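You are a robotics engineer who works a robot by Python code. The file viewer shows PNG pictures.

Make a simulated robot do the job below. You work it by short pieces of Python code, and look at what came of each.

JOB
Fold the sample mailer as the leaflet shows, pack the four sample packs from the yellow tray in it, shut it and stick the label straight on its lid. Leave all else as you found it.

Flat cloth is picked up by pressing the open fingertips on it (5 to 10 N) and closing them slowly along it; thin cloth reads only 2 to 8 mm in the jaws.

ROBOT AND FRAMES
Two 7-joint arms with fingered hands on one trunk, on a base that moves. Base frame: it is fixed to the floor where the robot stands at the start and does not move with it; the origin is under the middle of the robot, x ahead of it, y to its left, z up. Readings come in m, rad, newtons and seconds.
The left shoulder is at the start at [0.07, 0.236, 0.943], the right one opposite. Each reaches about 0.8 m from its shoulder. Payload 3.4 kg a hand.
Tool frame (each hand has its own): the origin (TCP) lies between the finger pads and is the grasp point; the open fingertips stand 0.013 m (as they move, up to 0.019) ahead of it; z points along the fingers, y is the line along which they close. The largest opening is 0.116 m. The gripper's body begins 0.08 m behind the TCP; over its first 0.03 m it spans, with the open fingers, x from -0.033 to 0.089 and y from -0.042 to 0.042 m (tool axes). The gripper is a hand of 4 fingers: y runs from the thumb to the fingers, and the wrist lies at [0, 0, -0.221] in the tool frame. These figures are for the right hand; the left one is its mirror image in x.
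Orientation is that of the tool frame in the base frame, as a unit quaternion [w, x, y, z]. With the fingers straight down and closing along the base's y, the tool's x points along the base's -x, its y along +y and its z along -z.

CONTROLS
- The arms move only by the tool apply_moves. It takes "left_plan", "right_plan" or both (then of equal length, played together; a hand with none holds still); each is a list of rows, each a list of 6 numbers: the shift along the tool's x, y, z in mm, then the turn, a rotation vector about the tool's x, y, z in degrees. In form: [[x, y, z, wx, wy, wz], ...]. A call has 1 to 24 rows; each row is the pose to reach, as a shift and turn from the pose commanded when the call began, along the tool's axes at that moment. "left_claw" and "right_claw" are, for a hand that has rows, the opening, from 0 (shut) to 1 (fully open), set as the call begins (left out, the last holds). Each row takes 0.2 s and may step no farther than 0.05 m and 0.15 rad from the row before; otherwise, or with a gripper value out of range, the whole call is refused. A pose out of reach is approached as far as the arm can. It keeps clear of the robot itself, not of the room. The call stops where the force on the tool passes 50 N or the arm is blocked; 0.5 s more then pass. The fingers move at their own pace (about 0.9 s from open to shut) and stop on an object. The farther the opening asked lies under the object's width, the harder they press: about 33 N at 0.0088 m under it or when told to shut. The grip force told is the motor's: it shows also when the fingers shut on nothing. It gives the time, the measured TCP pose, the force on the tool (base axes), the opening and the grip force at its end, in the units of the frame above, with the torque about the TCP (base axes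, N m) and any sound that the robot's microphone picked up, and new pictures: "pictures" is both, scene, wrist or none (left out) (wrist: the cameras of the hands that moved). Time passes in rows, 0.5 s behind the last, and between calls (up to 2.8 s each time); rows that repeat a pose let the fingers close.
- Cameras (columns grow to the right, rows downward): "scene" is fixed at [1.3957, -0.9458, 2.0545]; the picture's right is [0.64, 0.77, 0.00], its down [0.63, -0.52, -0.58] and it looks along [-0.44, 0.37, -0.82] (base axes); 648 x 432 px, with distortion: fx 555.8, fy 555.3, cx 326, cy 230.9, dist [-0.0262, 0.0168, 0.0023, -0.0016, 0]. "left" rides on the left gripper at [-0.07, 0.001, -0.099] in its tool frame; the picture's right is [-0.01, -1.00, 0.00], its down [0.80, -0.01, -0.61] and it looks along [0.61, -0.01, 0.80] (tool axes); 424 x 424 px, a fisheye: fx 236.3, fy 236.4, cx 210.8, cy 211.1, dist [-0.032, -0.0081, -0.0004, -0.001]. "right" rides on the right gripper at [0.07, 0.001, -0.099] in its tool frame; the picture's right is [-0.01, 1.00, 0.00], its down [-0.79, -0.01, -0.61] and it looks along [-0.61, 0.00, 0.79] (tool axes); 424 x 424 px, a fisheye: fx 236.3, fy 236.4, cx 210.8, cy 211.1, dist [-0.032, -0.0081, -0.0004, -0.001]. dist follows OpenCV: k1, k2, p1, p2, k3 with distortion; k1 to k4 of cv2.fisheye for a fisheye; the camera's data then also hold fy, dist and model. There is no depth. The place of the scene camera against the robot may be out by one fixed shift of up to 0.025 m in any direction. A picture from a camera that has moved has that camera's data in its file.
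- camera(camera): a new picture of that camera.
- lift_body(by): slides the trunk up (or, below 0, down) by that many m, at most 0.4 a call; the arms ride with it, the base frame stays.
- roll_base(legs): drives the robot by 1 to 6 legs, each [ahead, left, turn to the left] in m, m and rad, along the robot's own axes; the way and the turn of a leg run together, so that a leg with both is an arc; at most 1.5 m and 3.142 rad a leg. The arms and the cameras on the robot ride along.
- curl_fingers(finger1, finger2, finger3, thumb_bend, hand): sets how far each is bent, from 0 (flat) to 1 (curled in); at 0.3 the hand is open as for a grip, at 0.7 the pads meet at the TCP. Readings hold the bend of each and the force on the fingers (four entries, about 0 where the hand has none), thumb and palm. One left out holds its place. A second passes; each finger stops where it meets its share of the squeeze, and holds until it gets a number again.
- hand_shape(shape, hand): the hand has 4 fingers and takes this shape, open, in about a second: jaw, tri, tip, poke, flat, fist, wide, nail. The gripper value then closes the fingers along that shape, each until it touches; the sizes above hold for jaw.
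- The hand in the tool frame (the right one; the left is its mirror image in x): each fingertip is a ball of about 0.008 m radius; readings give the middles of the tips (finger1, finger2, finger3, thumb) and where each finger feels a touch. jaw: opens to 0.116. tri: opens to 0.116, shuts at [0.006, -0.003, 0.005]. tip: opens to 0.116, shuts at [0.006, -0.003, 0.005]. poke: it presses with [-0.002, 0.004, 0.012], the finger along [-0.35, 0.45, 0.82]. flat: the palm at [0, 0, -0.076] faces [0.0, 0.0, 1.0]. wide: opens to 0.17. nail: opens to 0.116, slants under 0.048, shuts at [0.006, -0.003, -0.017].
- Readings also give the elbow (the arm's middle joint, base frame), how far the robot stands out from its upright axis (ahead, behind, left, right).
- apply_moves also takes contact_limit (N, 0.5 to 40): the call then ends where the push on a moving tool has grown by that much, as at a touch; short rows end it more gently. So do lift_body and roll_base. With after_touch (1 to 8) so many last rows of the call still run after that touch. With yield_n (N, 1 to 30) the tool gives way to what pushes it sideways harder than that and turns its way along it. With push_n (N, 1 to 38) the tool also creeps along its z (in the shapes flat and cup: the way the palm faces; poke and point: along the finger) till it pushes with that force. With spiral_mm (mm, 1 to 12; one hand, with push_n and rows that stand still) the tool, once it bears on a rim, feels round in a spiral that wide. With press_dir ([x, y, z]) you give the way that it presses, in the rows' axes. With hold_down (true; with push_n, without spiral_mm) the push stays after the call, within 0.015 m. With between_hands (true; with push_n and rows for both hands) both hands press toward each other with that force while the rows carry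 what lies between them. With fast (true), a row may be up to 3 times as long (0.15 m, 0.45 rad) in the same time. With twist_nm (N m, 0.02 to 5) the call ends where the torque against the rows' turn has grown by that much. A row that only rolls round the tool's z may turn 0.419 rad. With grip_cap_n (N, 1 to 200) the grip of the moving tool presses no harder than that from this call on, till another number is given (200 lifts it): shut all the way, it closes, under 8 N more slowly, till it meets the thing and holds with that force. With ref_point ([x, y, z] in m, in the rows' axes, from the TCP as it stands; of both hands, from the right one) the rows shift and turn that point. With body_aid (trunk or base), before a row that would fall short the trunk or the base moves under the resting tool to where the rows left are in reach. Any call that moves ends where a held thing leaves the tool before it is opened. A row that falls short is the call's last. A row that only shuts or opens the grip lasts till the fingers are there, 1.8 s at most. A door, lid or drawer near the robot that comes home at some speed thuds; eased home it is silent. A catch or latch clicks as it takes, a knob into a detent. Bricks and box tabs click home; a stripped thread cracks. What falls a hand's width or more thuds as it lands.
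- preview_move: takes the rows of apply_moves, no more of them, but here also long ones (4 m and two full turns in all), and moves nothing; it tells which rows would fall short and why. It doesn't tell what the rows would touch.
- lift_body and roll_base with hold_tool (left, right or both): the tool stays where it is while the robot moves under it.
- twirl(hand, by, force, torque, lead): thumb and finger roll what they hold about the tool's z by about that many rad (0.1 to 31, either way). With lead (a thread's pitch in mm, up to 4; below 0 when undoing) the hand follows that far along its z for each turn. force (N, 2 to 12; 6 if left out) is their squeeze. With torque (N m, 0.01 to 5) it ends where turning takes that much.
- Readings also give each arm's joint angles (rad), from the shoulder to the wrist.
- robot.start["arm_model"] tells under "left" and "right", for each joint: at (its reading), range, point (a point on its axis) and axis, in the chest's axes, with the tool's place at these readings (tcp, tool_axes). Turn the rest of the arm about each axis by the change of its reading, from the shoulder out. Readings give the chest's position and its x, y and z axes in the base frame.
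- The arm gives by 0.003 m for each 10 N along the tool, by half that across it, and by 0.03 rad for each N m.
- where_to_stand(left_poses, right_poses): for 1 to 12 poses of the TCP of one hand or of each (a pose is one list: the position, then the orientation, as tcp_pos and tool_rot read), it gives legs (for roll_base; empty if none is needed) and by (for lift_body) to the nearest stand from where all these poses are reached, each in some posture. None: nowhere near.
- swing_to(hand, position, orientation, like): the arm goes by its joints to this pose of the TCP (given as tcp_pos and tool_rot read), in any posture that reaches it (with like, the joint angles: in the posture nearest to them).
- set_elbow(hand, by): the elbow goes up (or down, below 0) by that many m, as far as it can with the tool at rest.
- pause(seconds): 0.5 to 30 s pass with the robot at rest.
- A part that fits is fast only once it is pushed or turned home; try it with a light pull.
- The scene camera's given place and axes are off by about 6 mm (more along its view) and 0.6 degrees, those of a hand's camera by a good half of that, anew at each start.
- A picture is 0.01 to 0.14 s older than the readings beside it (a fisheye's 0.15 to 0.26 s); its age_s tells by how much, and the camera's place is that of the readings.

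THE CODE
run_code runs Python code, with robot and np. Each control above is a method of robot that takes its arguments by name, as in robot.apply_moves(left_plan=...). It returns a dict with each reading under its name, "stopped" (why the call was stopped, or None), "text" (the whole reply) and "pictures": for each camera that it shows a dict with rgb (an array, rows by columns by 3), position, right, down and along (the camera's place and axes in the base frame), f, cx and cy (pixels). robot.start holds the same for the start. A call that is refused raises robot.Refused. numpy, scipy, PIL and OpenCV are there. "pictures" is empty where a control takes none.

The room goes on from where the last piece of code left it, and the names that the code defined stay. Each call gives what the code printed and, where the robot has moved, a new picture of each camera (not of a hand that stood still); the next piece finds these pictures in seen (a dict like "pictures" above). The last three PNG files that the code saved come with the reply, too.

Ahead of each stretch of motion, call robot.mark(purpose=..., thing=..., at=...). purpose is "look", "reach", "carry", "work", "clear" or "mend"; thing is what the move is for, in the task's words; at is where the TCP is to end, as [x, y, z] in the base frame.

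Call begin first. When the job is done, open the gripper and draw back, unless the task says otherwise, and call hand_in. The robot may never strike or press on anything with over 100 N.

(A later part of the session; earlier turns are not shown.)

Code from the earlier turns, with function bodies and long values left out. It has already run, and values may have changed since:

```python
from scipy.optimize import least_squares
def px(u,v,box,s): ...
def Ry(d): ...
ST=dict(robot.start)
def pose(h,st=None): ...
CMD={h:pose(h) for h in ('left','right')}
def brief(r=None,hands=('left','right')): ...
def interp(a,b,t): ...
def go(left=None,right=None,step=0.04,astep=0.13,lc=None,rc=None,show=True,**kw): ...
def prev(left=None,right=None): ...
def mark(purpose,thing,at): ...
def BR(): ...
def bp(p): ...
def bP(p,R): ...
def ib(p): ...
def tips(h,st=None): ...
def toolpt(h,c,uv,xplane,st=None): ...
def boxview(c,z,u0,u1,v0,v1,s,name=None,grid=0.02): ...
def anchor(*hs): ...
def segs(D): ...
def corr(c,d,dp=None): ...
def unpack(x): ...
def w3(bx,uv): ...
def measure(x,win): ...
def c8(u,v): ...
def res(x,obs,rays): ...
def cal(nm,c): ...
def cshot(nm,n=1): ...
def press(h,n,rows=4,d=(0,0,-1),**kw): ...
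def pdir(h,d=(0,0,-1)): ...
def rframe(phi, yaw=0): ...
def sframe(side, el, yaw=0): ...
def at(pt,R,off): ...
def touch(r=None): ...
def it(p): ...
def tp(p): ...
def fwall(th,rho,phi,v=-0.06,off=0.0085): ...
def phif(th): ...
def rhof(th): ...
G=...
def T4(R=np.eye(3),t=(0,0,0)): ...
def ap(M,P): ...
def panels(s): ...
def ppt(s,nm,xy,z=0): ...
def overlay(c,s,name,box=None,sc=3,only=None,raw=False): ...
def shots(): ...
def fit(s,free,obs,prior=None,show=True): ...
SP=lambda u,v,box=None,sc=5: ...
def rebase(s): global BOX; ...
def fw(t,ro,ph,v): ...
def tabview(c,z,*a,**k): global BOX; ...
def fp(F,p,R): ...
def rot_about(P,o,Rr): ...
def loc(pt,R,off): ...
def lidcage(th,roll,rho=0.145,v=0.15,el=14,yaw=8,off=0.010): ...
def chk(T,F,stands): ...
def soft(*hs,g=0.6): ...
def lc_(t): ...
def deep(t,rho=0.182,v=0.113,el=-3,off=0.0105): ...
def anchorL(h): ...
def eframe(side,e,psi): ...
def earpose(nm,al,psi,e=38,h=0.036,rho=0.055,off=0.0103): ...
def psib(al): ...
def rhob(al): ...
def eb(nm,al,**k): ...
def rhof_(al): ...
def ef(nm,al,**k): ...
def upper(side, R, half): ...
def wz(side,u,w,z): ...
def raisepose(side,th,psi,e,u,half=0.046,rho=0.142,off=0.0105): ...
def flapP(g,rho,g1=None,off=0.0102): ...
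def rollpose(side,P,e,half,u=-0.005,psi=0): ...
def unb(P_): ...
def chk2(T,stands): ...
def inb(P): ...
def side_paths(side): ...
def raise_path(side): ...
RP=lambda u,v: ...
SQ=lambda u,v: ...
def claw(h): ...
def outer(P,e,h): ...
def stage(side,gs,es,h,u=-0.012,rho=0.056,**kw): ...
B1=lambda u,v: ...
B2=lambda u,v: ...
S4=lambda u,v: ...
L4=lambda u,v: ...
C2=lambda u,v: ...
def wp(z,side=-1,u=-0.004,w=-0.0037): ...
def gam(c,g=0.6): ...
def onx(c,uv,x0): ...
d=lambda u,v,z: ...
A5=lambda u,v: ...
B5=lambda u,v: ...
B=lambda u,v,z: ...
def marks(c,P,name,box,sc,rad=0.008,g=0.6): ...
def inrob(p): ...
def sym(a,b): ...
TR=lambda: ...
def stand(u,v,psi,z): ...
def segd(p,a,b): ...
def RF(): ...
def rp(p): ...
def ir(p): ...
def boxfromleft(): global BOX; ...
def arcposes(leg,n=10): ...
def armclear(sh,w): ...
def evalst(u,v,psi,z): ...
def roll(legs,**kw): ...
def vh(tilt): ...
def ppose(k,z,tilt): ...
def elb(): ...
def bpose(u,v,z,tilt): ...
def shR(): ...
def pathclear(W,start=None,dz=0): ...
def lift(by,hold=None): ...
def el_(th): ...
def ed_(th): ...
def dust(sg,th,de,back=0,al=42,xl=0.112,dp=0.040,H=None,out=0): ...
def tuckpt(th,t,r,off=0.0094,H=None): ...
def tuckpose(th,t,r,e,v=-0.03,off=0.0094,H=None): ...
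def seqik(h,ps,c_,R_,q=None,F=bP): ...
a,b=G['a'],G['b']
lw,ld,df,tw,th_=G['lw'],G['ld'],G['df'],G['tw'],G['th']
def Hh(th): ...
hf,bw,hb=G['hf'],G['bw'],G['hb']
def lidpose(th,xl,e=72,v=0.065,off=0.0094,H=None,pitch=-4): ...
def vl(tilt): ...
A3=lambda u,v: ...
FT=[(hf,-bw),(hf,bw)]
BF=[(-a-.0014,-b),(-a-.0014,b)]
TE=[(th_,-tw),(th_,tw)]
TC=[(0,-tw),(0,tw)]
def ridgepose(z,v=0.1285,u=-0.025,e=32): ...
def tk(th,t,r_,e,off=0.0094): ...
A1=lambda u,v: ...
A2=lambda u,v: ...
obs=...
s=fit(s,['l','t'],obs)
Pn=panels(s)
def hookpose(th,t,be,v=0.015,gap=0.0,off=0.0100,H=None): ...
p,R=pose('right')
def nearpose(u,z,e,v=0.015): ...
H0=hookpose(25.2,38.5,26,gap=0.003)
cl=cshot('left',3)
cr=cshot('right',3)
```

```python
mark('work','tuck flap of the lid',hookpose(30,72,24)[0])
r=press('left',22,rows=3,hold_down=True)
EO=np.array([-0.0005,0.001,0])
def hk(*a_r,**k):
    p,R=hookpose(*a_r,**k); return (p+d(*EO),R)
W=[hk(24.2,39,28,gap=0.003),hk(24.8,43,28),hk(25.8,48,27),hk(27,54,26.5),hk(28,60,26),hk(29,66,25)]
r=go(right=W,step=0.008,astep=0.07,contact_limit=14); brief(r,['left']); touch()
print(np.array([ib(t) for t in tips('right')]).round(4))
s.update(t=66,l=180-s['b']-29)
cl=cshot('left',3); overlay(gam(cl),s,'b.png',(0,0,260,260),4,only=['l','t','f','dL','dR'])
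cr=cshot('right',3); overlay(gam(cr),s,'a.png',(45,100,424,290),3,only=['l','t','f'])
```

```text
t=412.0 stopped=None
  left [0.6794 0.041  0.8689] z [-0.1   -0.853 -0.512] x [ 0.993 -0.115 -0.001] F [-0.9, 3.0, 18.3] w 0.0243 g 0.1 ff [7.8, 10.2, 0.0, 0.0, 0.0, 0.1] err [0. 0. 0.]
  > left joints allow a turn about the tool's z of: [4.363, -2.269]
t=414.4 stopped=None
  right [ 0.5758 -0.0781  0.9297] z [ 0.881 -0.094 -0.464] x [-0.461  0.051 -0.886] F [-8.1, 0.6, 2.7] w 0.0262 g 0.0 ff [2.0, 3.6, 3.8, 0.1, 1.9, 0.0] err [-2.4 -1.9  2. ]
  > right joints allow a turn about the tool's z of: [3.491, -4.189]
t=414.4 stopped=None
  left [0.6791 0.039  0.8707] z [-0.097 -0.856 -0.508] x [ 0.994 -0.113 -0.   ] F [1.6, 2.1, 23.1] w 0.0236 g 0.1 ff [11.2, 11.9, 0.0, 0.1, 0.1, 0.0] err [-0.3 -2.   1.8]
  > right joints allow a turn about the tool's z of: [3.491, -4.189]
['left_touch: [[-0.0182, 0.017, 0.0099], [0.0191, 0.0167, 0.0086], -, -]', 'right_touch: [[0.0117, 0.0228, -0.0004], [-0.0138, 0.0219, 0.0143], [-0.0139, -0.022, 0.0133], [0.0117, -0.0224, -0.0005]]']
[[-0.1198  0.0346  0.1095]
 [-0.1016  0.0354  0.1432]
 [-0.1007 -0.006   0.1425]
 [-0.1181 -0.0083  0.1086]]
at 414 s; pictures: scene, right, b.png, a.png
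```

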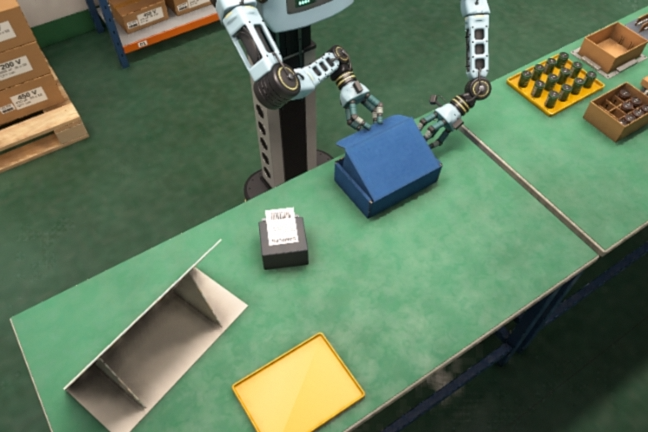

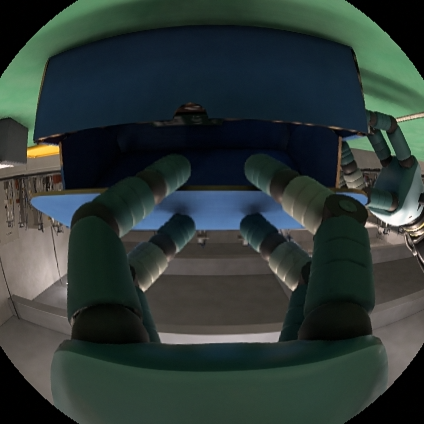

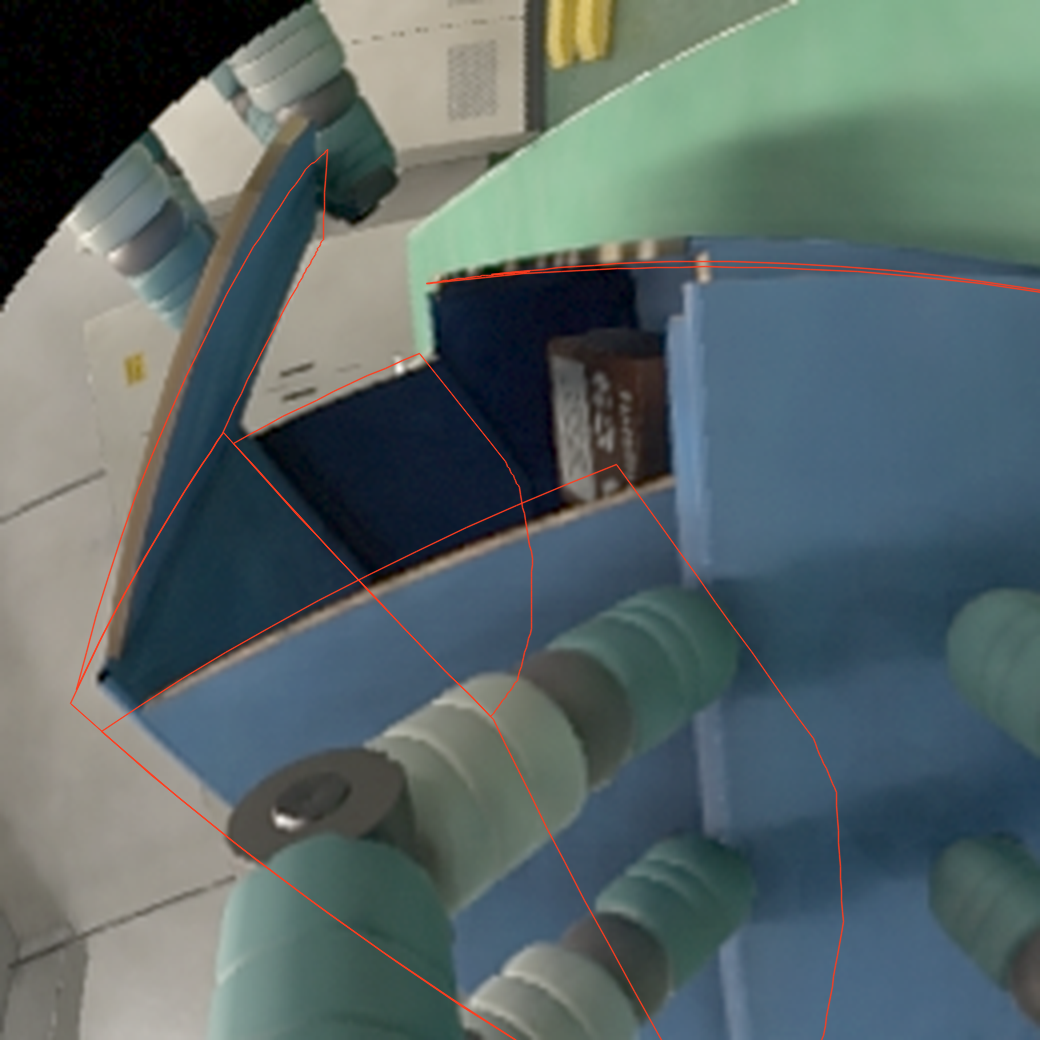

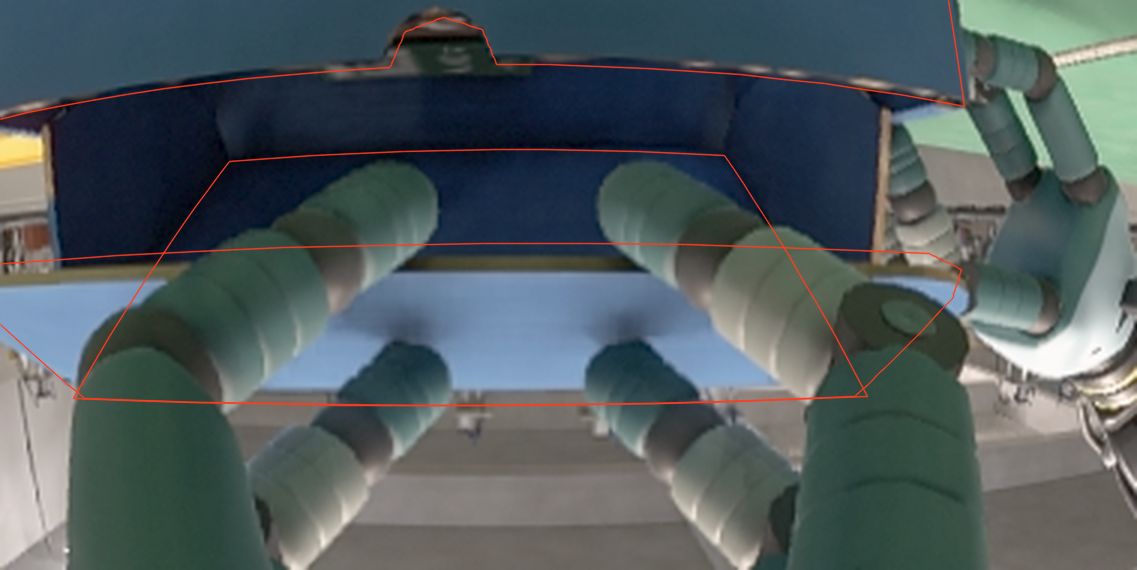

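```python
p,R=pose('right'); E=ib(p+R@[0.0105,0,0.0]); print('edge',E.round(4))
def solve_tip(E,H):
    f=lambda x:(tuckpt(x[0],x[1],G['th'],off=0,H=H)-E)[[0,2]]
    return least_squares(f,[28,60]).x
HG=np.array([0.0885,0,0.080]); print(solve_tip(E,HG))
def edgepose(th,t,e,v=0.016,Et=(0.0105,0,0.0005),du=0.0025,dz=-0.0015):
    return bP(*loc(tuckpt(th,t,G['th'],off=0)+[du,v,dz],vh(90-e),Et))
path=[(28.6,66,27),(29.5,73,23),(30.5,80,20),(31,86,19)]
W=[edgepose(*x) for x in path]
print([inb(w) for w in W], inb(CMD['right']))
for w in W: print('near',ib(w[0]+w[1]@[0.019,0,0.005]).round(4),'far',ib(w[0]+w[1]@[-0.019,0,0.005]).round(4))
prev(right=W)
```

```text
edge [-0.1191  0.0139  0.1189]
[27.5536 58.124 ]
[array([-0.106,  0.016,  0.122]), array([-0.101,  0.016,  0.119]), array([-0.094,  0.016,  0.117]), array([-0.088,  0.016,  0.114])] [-0.112  0.016  0.126]
near [-0.1103  0.016   0.1033] far [-0.093   0.016   0.1371]
near [-0.1033  0.016   0.0997] far [-0.0885  0.016   0.1346]
near [-0.0959  0.016   0.097 ] far [-0.0829  0.016   0.1327]
near [-0.0895  0.016   0.094 ] far [-0.0771  0.016   0.1299]
every row is in reach
right fingertips at the last pose, as now bent (base frame): [[0.604, -0.06, 0.896], [0.618, -0.061, 0.932], [0.613, -0.102, 0.932], [0.6, -0.102, 0.896]]
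at 414 s; pictures: scene
```

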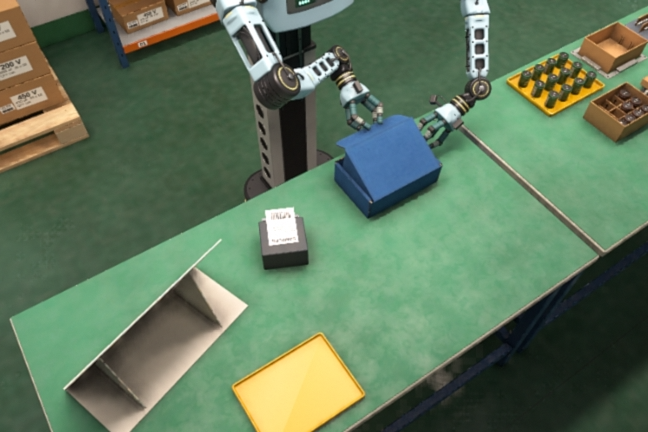

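```python
EO=np.array([0.002,0.001,-0.001])
W=[hk(28.6,65,26),hk(29.6,72,24),hk(30.5,79,21),hk(31,86,17)]
for w in W: print('near',ib(w[0]+w[1]@[0.019,0,0.005]).round(4),'far',ib(w[0]+w[1]@[-0.019,0,0.005]).round(4))
r=go(right=W,step=0.008,astep=0.07,contact_limit=8); brief(r,['left']); touch()
print(np.array([ib(t) for t in tips('right')]).round(4))
s.update(t=86,b=86.5,l=180-86.5-31)
cl=cshot('left',3); overlay(gam(cl),s,'b.png',(0,0,260,260),4,only=['l','t','f','dL','dR'])
cr=cshot('right',3); overlay(gam(cr),s,'a.png',(0,60,424,290),2.6,only=['l','t','f'])
```

```text
near [-0.1127  0.016   0.1053] far [-0.0951  0.016   0.139 ]
near [-0.1069  0.016   0.1024] far [-0.0916  0.016   0.1372]
near [-0.1011  0.016   0.0997] far [-0.0878  0.016   0.1353]
near [-0.0955  0.016   0.0963] far [-0.0837  0.016   0.1325]
t=415.9 stopped=None
  right [ 0.592  -0.0812  0.9204] z [ 0.949 -0.099 -0.3  ] x [-0.298  0.034 -0.954] F [-12.3, -3.2, 4.8] w 0.0265 g 0.1 ff [9.4, 17.6, 2.7, 0.0, 3.5, 0.0] err [-3.8 -3.   2.9]
  > right joints allow a turn about the tool's z of: [3.142, -4.014]
t=415.9 stopped=None
  left [0.6794 0.0392 0.8705] z [-0.095 -0.856 -0.508] x [ 0.994 -0.112  0.002] F [3.2, 2.9, 21.1] w 0.0234 g 0.1 ff [8.8, 13.4, 0.0, 0.1, 0.1, 0.0] err [ 0.  -1.8  1.6]
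  > right joints allow a turn about the tool's z of: [3.142, -4.014]
['left_touch: [[-0.0188, 0.0196, 0.0139], [0.0176, 0.0187, 0.0105], -, -]', 'right_touch: [[0.0132, 0.0221, 0.0021], [-0.0136, 0.0201, 0.0133], [-0.0137, -0.0236, 0.0138], [0.0131, -0.0215, 0.0029]]']
[[-0.099   0.0318  0.0995]
 [-0.0886  0.0312  0.1357]
 [-0.0869 -0.0097  0.1357]
 [-0.0995 -0.0086  0.0996]]
at 416 s; pictures: scene, right, b.png, a.png
```

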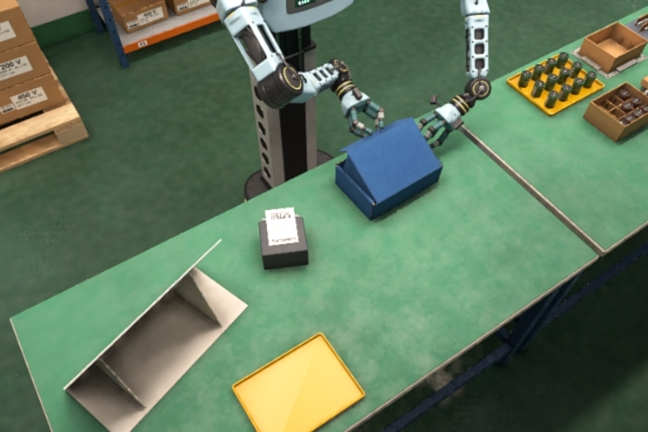

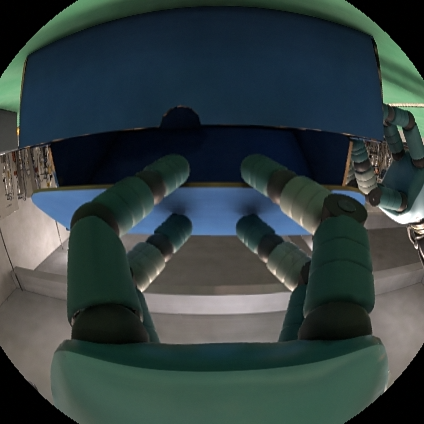

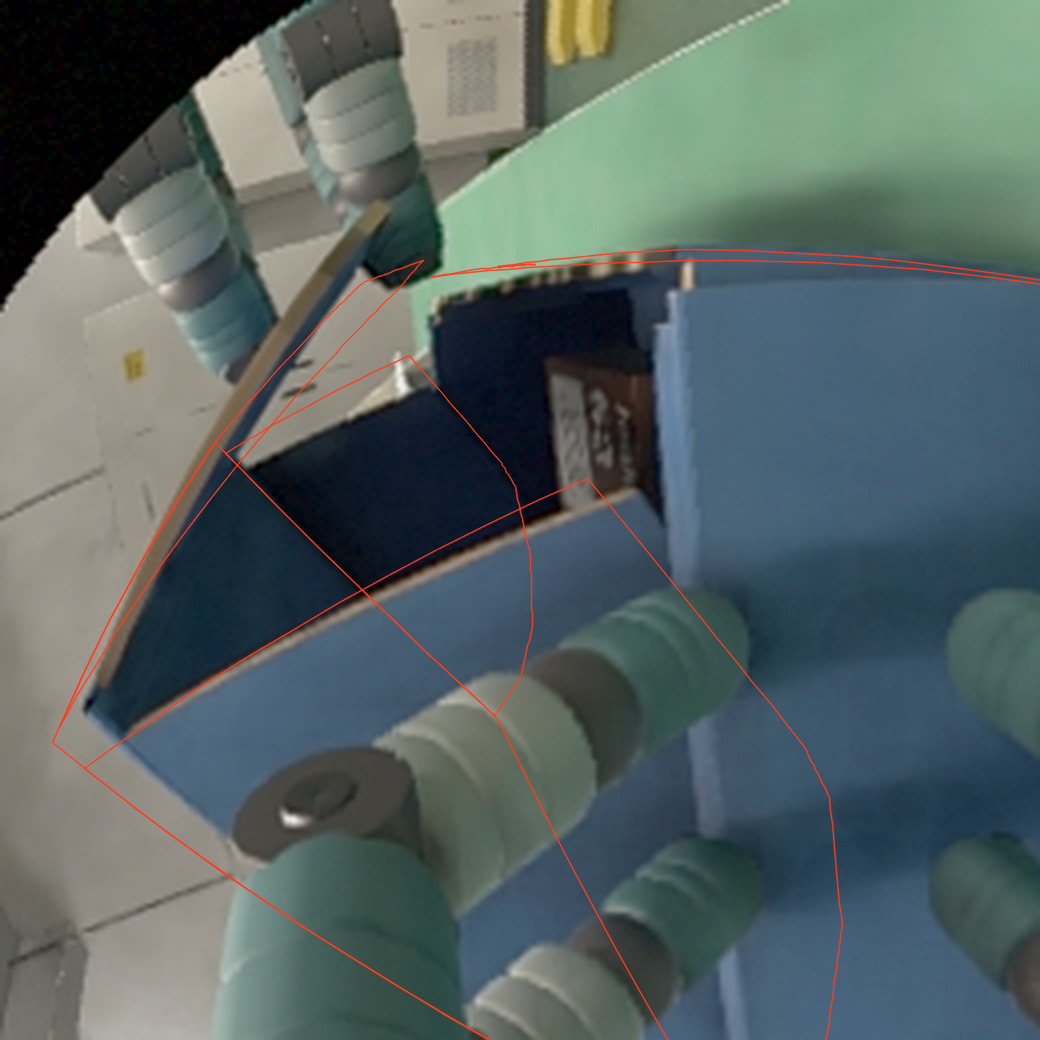

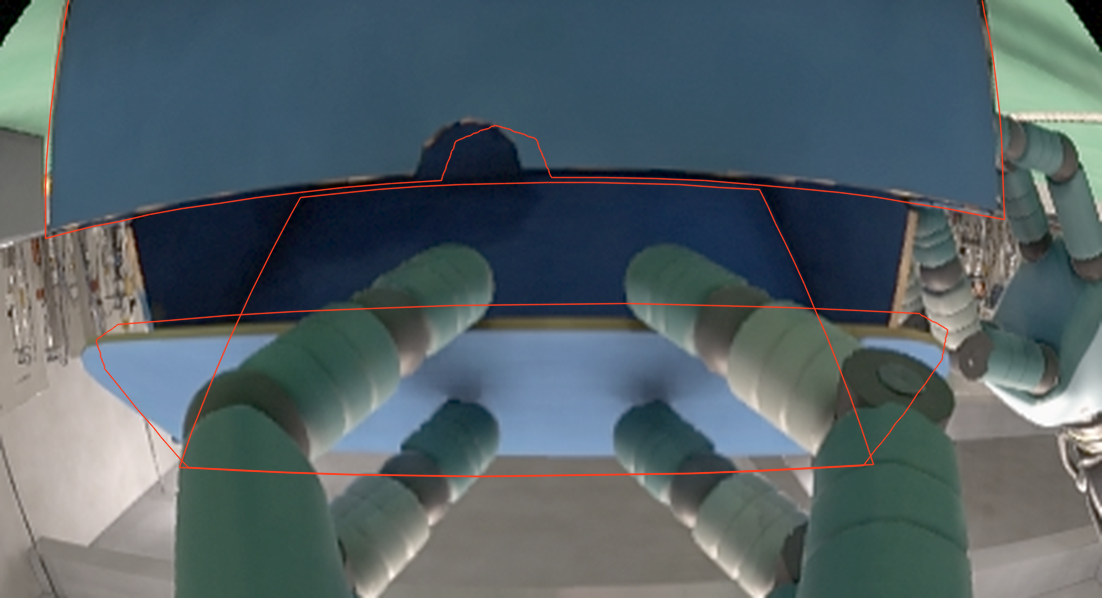

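```python
cc=cshot('scene',4)
overlay(gam(cc),s,'c.png',(325,100,450,225),8,raw=True)
overlay(gam(cl),s,'b.png',(0,30,320,320),3.4,raw=True)
overlay(gam(cr),s,'a.png',(0,0,424,290),2.6,raw=True)
```

```text
at 416 s; pictures: c.png, b.png, a.png
```

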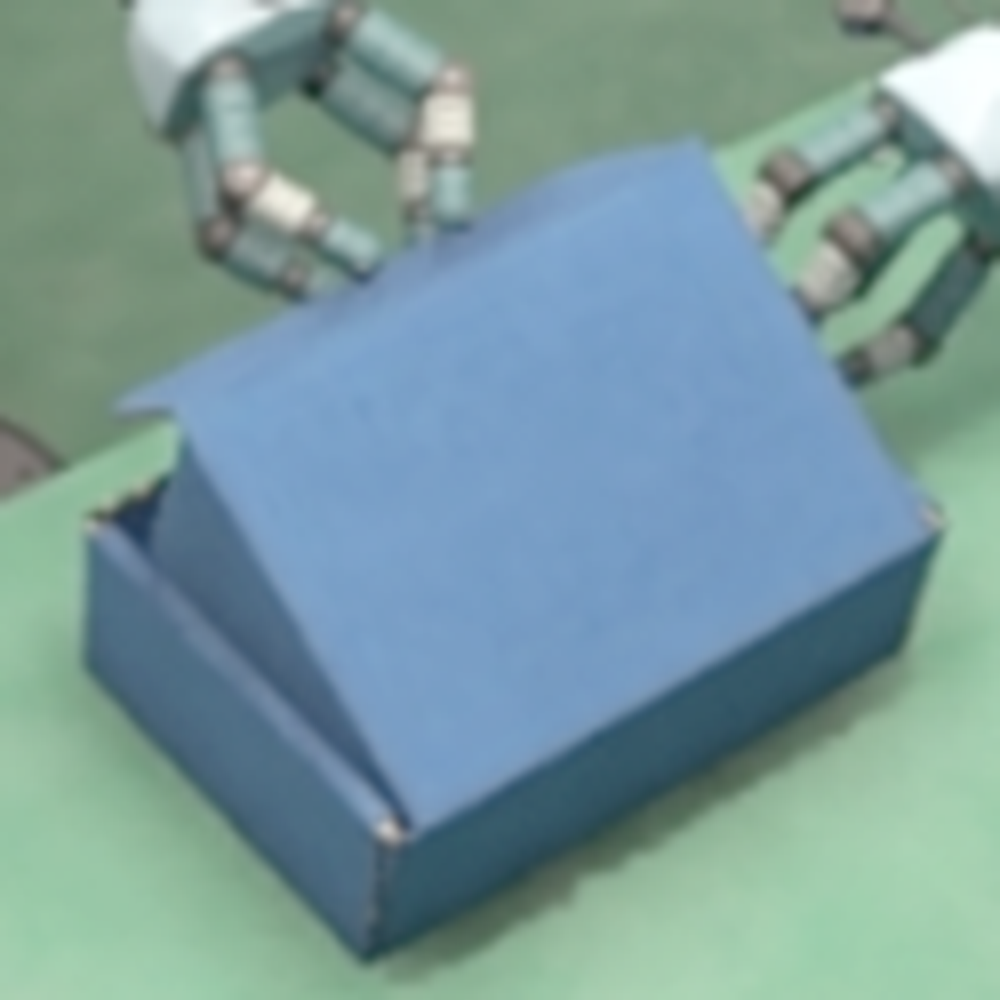

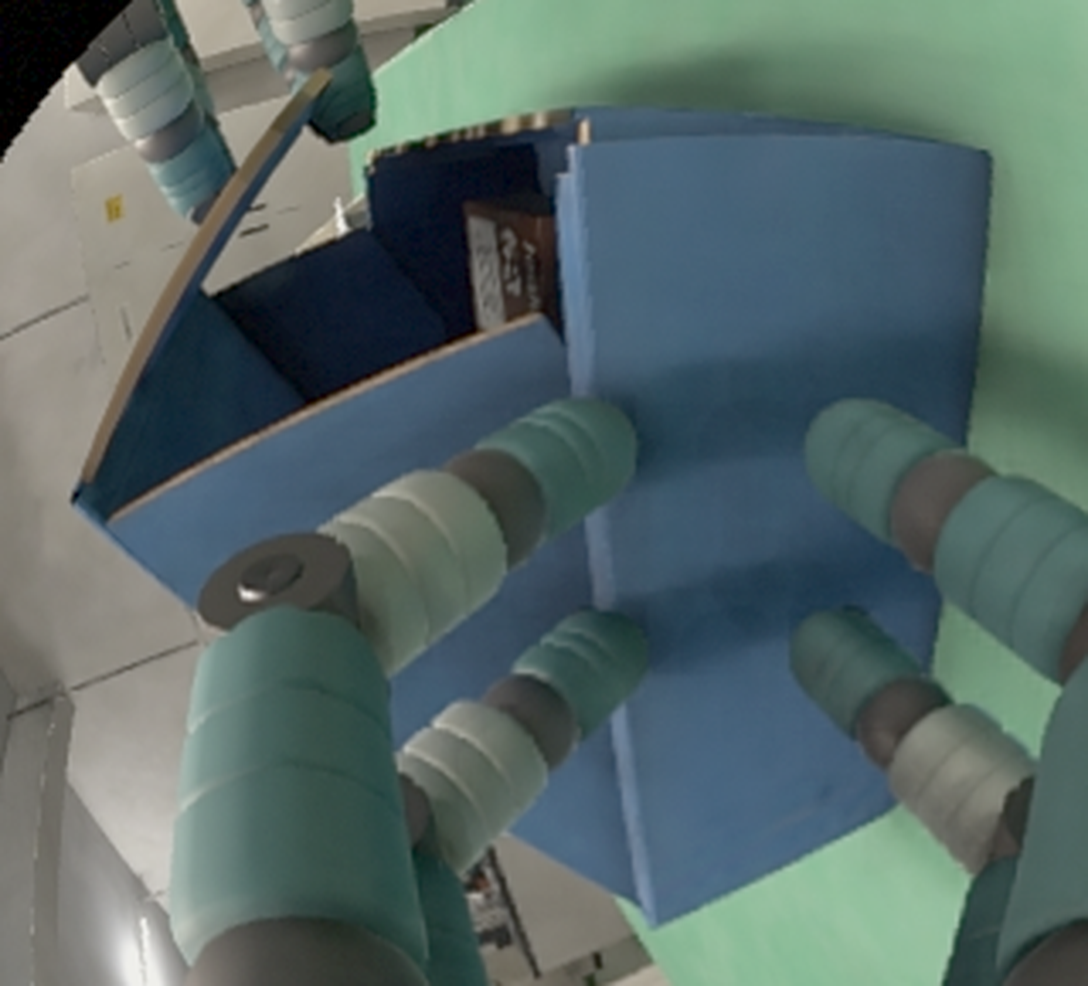

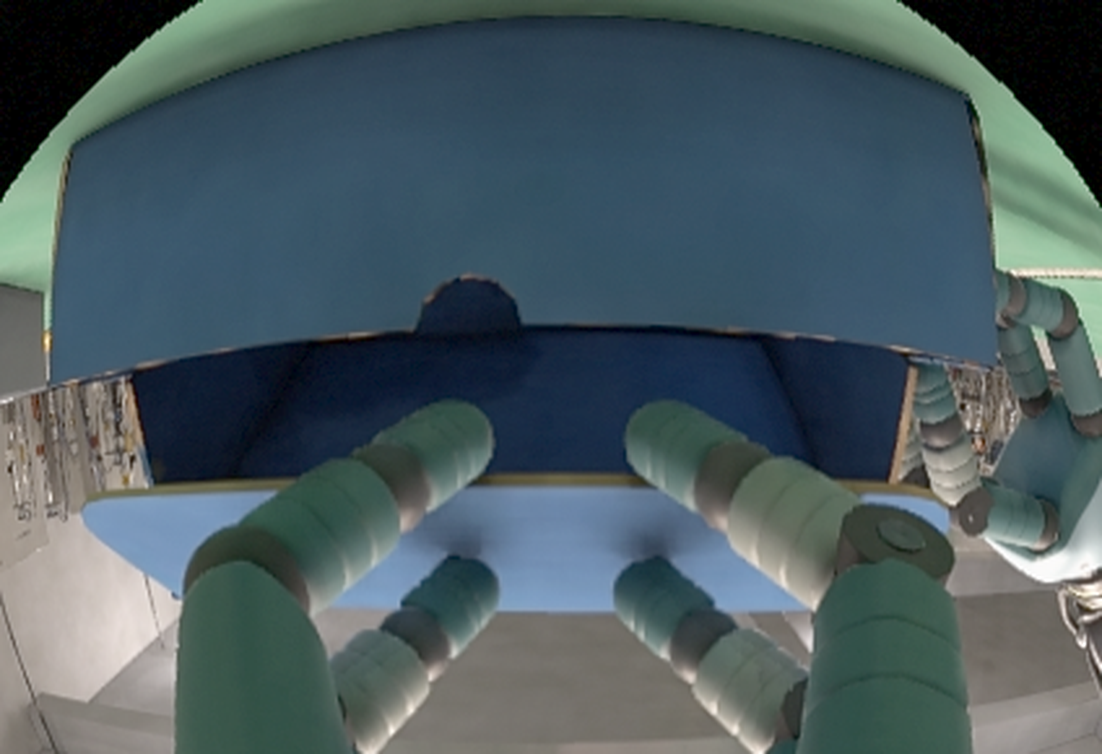

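```python
A1=lambda u,v:px(u,v,(0,0),2.6); A2=lambda u,v:px(u,v,(0,30),3.4); A3=lambda u,v:px(u,v,(325,100),8)
obs=[(cr,'f',FT,A1(300,342)),(cr,'f',FT,A1(600,325)),(cr,'f',FT,A1(800,337)),(cr,'f',(hf,bw),A1(50,386)),(cr,'f',(hf,-bw),A1(997,365)),(cr,'f',(hf-0.011,0),A1(468,276)),
(cr,'base',(-a-.001,-bw),A1(72,146)),(cr,'base',BF,A1(580,14)),(cr,'base',(-a-.001,bw),A1(968,96)),
(cr,'t',TE,A1(560,480)),(cr,'t',TE,A1(170,487)),(cr,'t',TC,A1(560,611)),
(cl,'l',(ld,lw),A2(76,498)),(cl,'l',(ld,-lw),A2(205,292)),(cl,'t',[(0,tw),(th_,tw)],A2(220,213)),(cl,'f',(hf,bw),A2(371,157)),(cl,'dL',(df,-0.135),A2(540,315)),(cl,'base',(-a,b+.001),A2(991,153)),(cl,'sL',(G['sw'],-a),A2(656,927)),
(cc,'base',(a,-b),A3(368,965)),(cc,'base',(-a,-b),A3(85,662)),(cc,'base',(a,b),A3(902,652)),(cc,'l',(ld,-lw),A3(175,410)),(cc,'l',(ld,lw),A3(700,140)),(cc,'l',(0,-lw),A3(412,830)),(cc,'b',(hb,bw),A3(940,522))]
s2=fit(s,['u','v','yaw','f','b','l','t','dL'],obs)
s=rebase(s2); Pn=panels(s)
for k,xy in [('l',(0,0)),('l',(ld,0)),('t',(th_,0)),('f',(hf,0))]: print(k,xy,ib(ap(Pn[k][0],[xy[0],xy[1],0])).round(4))
print('theta',180-s['b']-s['l'])
for h in('left','right'): print(np.array([ib(t) for t in tips(h)]).round(4))
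p,R=pose('right'); print([None if t is None else ib(p+R@np.array(t)).round(4) for t in ST['right_touch']]); print((BR().T@R).round(3))
```

```text
{'u': 0.0045, 'v': -0.0018, 'yaw': 2.5564, 'f': 82.825, 'b': 84.5426, 'l': 66.48, 't': 74.077, 'dL': 83.4405}
res [ 1.6  2.4  2.1 -0.3  2.4  0.1  2.8 -0.3  2.2  2.6  0.2 -3.5 -3.8  0.1 -0.  -0.8  0.3 -0.3  0.4 -1.9 -0.6 -1.1 -1.6 -2.4  0.6 -0.6  0.5 -0.3  0.8 -2.2 -0.3
 -0.2  0.1  1.   0.1 -1.3  0.2  0.1 -0.5 -0.6  1.3 -0.7  0.8 -0.7]
l (0, 0) [0.0909 0.     0.0798]
l (0.1638, 0) [-0.0524  0.      0.1592]
t (0.0725, 0) [-0.1035 -0.      0.1078]
f (0.079, 0) [-0.0933 -0.      0.0794]
theta 28.977396544645885
[[-0.0423  0.132   0.0824]
 [-0.0038  0.1307  0.0829]
 [-0.0034  0.1494  0.0495]
 [-0.0406  0.1515  0.0483]]
[[-0.102   0.0382  0.0995]
 [-0.0916  0.0371  0.1357]
 [-0.0917 -0.0038  0.1357]
 [-0.1043 -0.0022  0.0996]]
[array([-0.1027,  0.0411,  0.1057]), array([-0.0841,  0.0383,  0.1279]), array([-0.0853, -0.0054,  0.1278]), array([-0.1036, -0.0025,  0.1055])]
[[-0.299  0.038  0.953]
 [ 0.014  0.999 -0.036]
 [-0.954  0.003 -0.3  ]]
at 416 s; pictures: none, as the robot has not moved
```

```python
HG=np.array([0.0905,0,0.0798])
def tframe(th,t): return (tuckpt(th,t,0,off=0),Ry(-(t-th)))
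p,R=pose('right'); Ec=ib(p+R@[0.0125,0,0.002]); print(Ec, tuckpt(29,74,G['th'],off=0))
def forkpose(th,t,be,v=0.018,du=0.002,dz=-0.001,back=0):
    return bP(*loc(tuckpt(th,t,G['th']+back,off=0)+[du,v,dz],vh(t-th+be),[0.0125,0,0.0015]))
path=[(29.5,75.5,29.5),(31,80,29.5),(32.5,85,29.5),(34,90,29.5),(35,94,29.5)]
W=[forkpose(*x) for x in path]
print(inb(CMD['right']),inb(pose('right')))
for w in W: print(inb(w),'near',ib(w[0]+w[1]@[0.019,0,0.005]).round(4),'far',ib(w[0]+w[1]@[-0.019,0,0.005]).round(4),'cam',ib(w[0]+w[1]@[0.089,0,-0.11]).round(3),'wrist',ir(w[0]-w[1][:,2]*.221).round(3))
prev(right=W); print(ST['right_joint angles'])
```

```text
[-0.1035  0.019   0.1064] [-0.104   0.      0.1079]
[-0.098  0.022  0.116] [-0.102  0.019  0.119]
[-0.099  0.018  0.12 ] near [-0.0987  0.018   0.1001] far [-0.0892  0.018   0.1369] cam [-0.228  0.018  0.061] wrist [0.183 0.003 0.175]
[-0.094  0.018  0.121] near [-0.0933  0.018   0.1014] far [-0.0858  0.018   0.1386] cam [-0.22   0.018  0.056] wrist [0.185 0.003 0.165]
[-0.09   0.018  0.122] near [-0.0872  0.018   0.1024] far [-0.0819  0.018   0.14  ] cam [-0.211  0.018  0.049] wrist [0.187 0.003 0.153]
[-0.084  0.018  0.123] near [-0.0809  0.018   0.1035] far [-0.0779  0.018   0.1414] cam [-0.201  0.018  0.043] wrist [0.191 0.003 0.14 ]
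[-0.08   0.018  0.123] near [-0.0757  0.018   0.104 ] far [-0.0747  0.018   0.142 ] cam [-0.192  0.018  0.037] wrist [0.195 0.003 0.129]
every row is in reach
right fingertips at the last pose, as now bent (base frame): [[0.621, -0.067, 0.906], [0.621, -0.067, 0.944], [0.62, -0.108, 0.944], [0.618, -0.107, 0.906]]
[1.019, 0.068, -2.21, 1.792, -0.246, -1.88, 0.586]
at 416 s; pictures: scene
```

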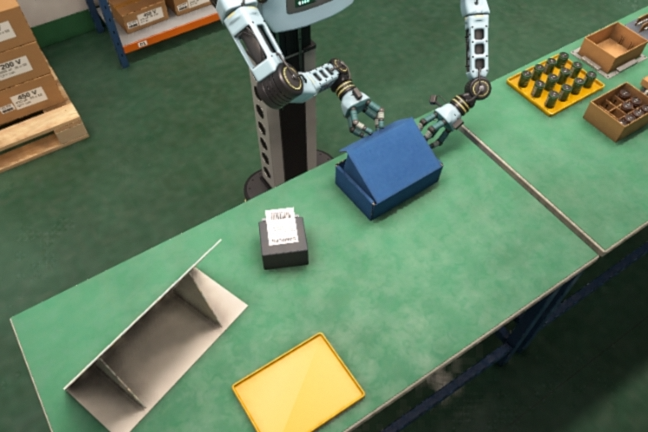

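```python
r=go(right=W,step=0.008,astep=0.05,contact_limit=6); brief(r,['left']); touch()
print(np.array([ib(t) for t in tips('right')]).round(4))
s.update(t=92,l=180-s['b']-34.5)
cl=cshot('left',3); overlay(gam(cl),s,'b.png',(0,0,260,260),4,only=['l','t','f','dL','dR'])
cr=cshot('right',3); overlay(gam(cr),s,'a.png',(0,60,424,290),2.6,only=['l','t','f'])
```

```text
t=418.5 stopped=None
  right [ 0.6136 -0.0846  0.9261] z [ 0.998 -0.065 -0.023] x [-0.023  0.004 -1.   ] F [-5.4, 0.2, 3.9] w 0.0262 g 0.1 ff [1.4, 5.4, 3.3, 0.0, 1.2, 0.1] err [ 0.3 -1.1  1.5]
  > right joints allow a turn about the tool's z of: [2.793, -3.84]
t=418.5 stopped=None
  left [0.6793 0.041  0.8693] z [-0.093 -0.857 -0.507] x [ 0.994 -0.109  0.003] F [3.0, 4.6, 21.9] w 0.0237 g 0.0 ff [6.5, 16.8, 0.0, 0.0, 0.0, 0.0] err [-0.1  0.   0.4]
  > right joints allow a turn about the tool's z of: [2.793, -3.84]
['left_touch: [[-0.0197, 0.0221, 0.0131], [0.0184, 0.0199, 0.0125], -, -]', 'right_touch: [[0.0123, 0.0239, 0.0031], [-0.0144, 0.0254, 0.0134], [-0.0138, -0.0225, 0.0142], [0.0121, -0.023, 0.0019]]']
[[-0.0749  0.0384  0.1059]
 [-0.0752  0.0401  0.1438]
 [-0.0737 -0.0038  0.1435]
 [-0.0754 -0.0034  0.1052]]
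at 418 s; pictures: scene, right, b.png, a.png
```

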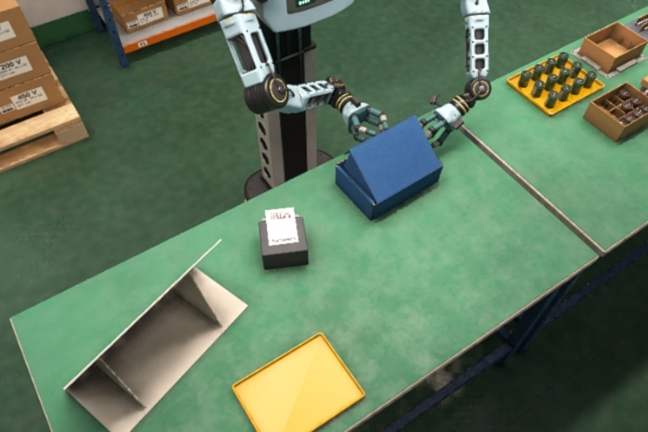

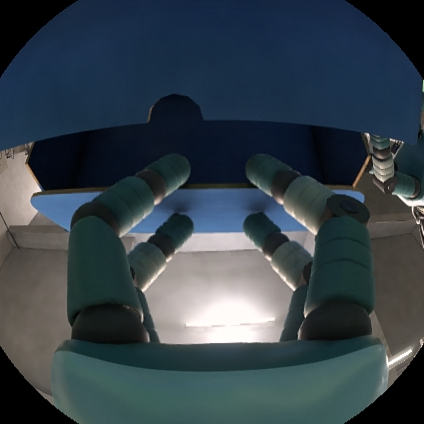

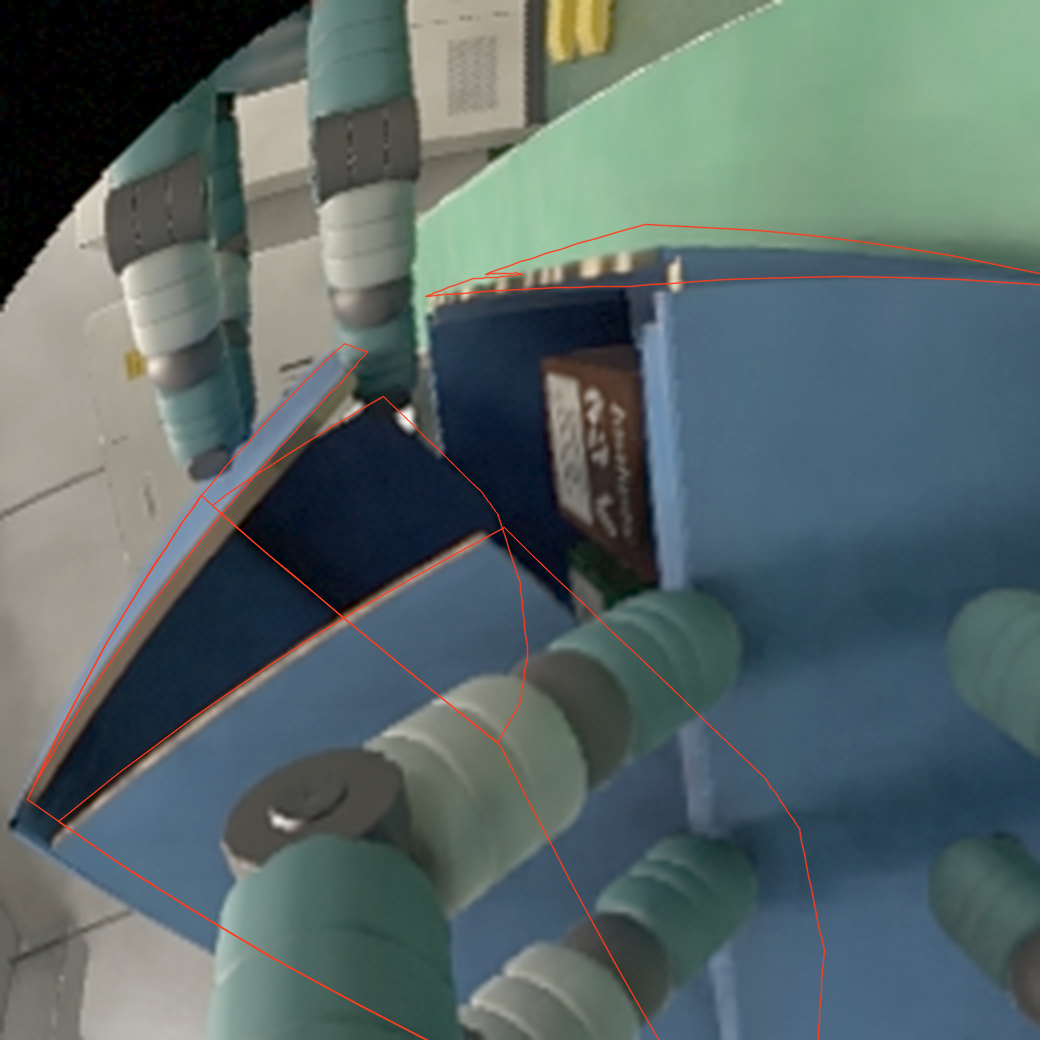

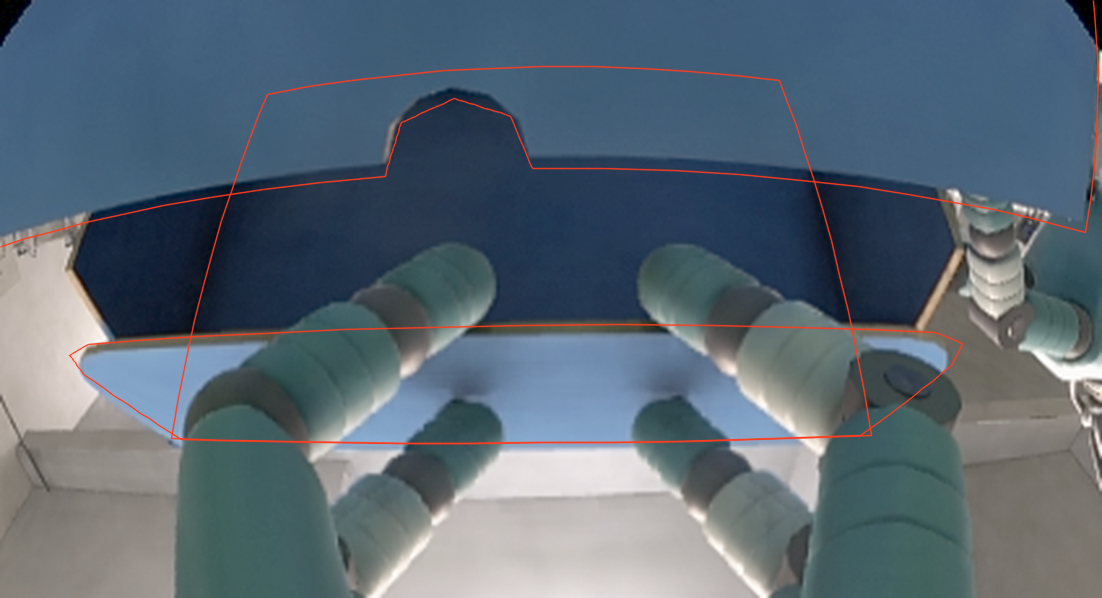

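```python
p,R=pose('right'); Ec=ib(p+R@[0.0125,0,0.002]); HG=np.array([0.0895,0,0.080]); x=solve_tip(Ec,HG); print(Ec,x)
TH3=float(x[0]); T3=float(x[1])
def tkp(th,t,r_,e,v=0.018,off=0.0102,du=0): 
    p,R=tuckpose(th,t,r_,e,v=v,off=off); return bP(p+[du,0,0],R)
WR1=[forkpose(TH3,T3-6,29.5,du=0.001,dz=0),forkpose(TH3,T3-12,29.5,du=0,dz=0),forkpose(TH3,T3-18,29.5,du=-0.001,dz=0,back=0.002)]
WR2=[tkp(TH3,T3-20,0.054,24,v=0.014),tkp(TH3,T3-21,0.057,40,v=0.004),tkp(TH3,T3-21,0.057,55,v=-0.006),tkp(TH3,T3-21,0.057,62,v=-0.01)]
anchorL('left'); L0=CMD['left']; print(inb(L0))
LH=bP(*lidpose(TH3,0.075,off=0.02,pitch=0,v=0.07)); print(inb(LH))
WL2=[(L0[0]+d(0.004,0.012,0.025),interp(L0,LH,0.1)[1]),(B(0.015,0.165,0.135),interp(L0,LH,0.45)[1]),(B(0.05,0.12,0.162),interp(L0,LH,0.85)[1]),LH]
for w in WR1+WR2: print('near',ib(w[0]+w[1]@[0.019,0,0.005]).round(4),'far',ib(w[0]+w[1]@[-0.019,0,0.005]).round(4))
eL=[bP(*lidpose(th,0.075,pitch=0,v=0.07)) for th in (34,30,20)]; eR=[tkp(34,90,0.055,62,v=-0.01),tkp(30,103,0.052,62,v=-0.01),tkp(20,102,0.047,62,v=-0.01)]
prev(left=[L0]*3+WL2+eL,right=WR1+WR2+eR)
```

```text
[-0.0781  0.017   0.1121] [35.7539 97.1485]
[-0.024  0.145  0.061]
[0.059 0.053 0.15 ]
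near [-0.0807  0.018   0.1092] far [-0.0773  0.018   0.1471]
near [-0.0884  0.018   0.1136] far [-0.0811  0.018   0.1509]
near [-0.0971  0.018   0.1173] far [-0.086   0.018   0.1536]
near [-0.1061  0.014   0.1129] far [-0.0907  0.014   0.1477]
near [-0.1179  0.004   0.1174] far [-0.0935  0.004   0.1465]
near [-0.1246 -0.006   0.1247] far [-0.0935 -0.006   0.1465]
near [-0.127  -0.01    0.1287] far [-0.0935 -0.01    0.1465]
every row is in reach
left fingertips at the last pose, as now bent (base frame): [[0.716, -0.078, 0.923], [0.754, -0.081, 0.922], [0.757, -0.043, 0.91], [0.72, -0.04, 0.91]]
right fingertips at the last pose, as now bent (base frame): [[0.581, -0.09, 0.875], [0.614, -0.09, 0.893], [0.611, -0.134, 0.893], [0.578, -0.132, 0.875]]
at 418 s; pictures: scene
```

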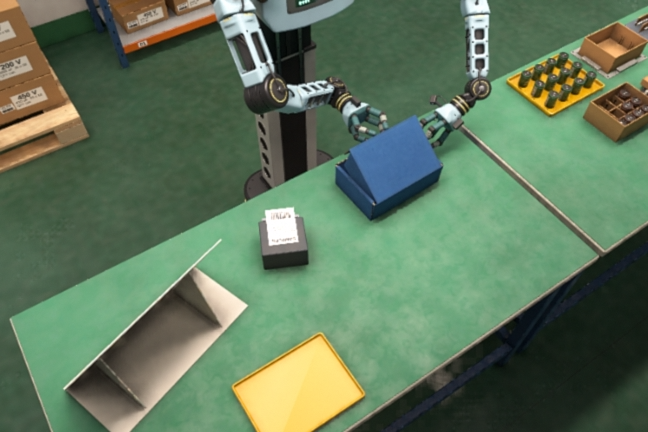

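```python
mark('work','tuck flap of the lid',WR2[-1][0])
r=go(right=WR1,step=0.01,astep=0.11); touch()
if np.linalg.norm(r['right_contact_force'])<4.5:
    anchorL('left')
    r=go(left=WL2,right=WR2,step=[0.02,0.03,0.03,0.03],astep=0.12); touch()
    for h in('left','right'): print(np.array([ib(t) for t in tips(h)]).round(4))
s.update(t=76,l=180-s['b']-TH3)
cl=cshot('left',3); overlay(gam(cl),s,'b.png',None,2.5,only=['l','t','f','dL','dR','base'])
cr=cshot('right',3); overlay(gam(cr),s,'a.png',(0,0,424,290),2.6,only=['l','t','f'])
cc=cshot('scene',3); overlay(gam(cc),s,'c.png',(325,100,450,225),8,only=['l','t','base','b','sR','dR'])
```

```text
t=419.7 stopped=None
  right [ 0.5974 -0.0843  0.9379] z [ 0.953 -0.064 -0.295] x [-0.295  0.02  -0.955] F [-1.6, 0.8, 2.0] w 0.0243 g 0.1 ff [0.6, 1.7, 0.8, 0.1, 0.5, 0.1] err [ 0.2 -1.8 -0.5]
  > right joints allow a turn about the tool's z of: [3.142, -4.014]
['left_touch: [[-0.0194, 0.0222, 0.0131], [0.0193, 0.0208, 0.0117], -, -]', 'right_touch: [[0.0108, 0.0219, 0.003], [-0.0134, 0.0248, 0.0138], [-0.0141, -0.0233, 0.0144], [0.0107, -0.0232, 0.002]]']
t=423.2 stopped=None
  left [ 0.7532 -0.0614  0.945 ] z [-0.025 -0.284 -0.958] x [ 0.998 -0.066 -0.007] F [-0.1, -0.5, 0.8] w 0.024 g 0.0 ff [0.0, 0.0, 0.0, 0.0, 0.0, 0.0] err [-1.7 -3.6 -6.2]
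  right [ 0.5828 -0.1124  0.9439] z [ 0.465 -0.031 -0.885] x [-0.883  0.058 -0.466] F [-0.8, 0.1, 1.2] w 0.0243 g 0.0 ff [0.0, 1.0, 0.3, 0.1, 0.0, 0.0] err [ 3.6 -3.1  0.4]
  > left joints allow a turn about the tool's z of: [5.236, -0.873]
  > right joints allow a turn about the tool's z of: [3.84, -4.014]
['right_touch: [-, [-0.0228, 0.0219, 0.0132], [-0.0235, -0.0222, 0.0134], -]']
[[0.0386 0.0289 0.1455]
 [0.0777 0.0285 0.144 ]
 [0.0766 0.0666 0.1327]
 [0.0393 0.0678 0.1324]]
[[-0.1229  0.0083  0.1293]
 [-0.0893  0.008   0.1464]
 [-0.0896 -0.033   0.1483]
 [-0.1235 -0.0332  0.1291]]
at 423 s; pictures: scene, right, left, b.png, a.png, c.png
```

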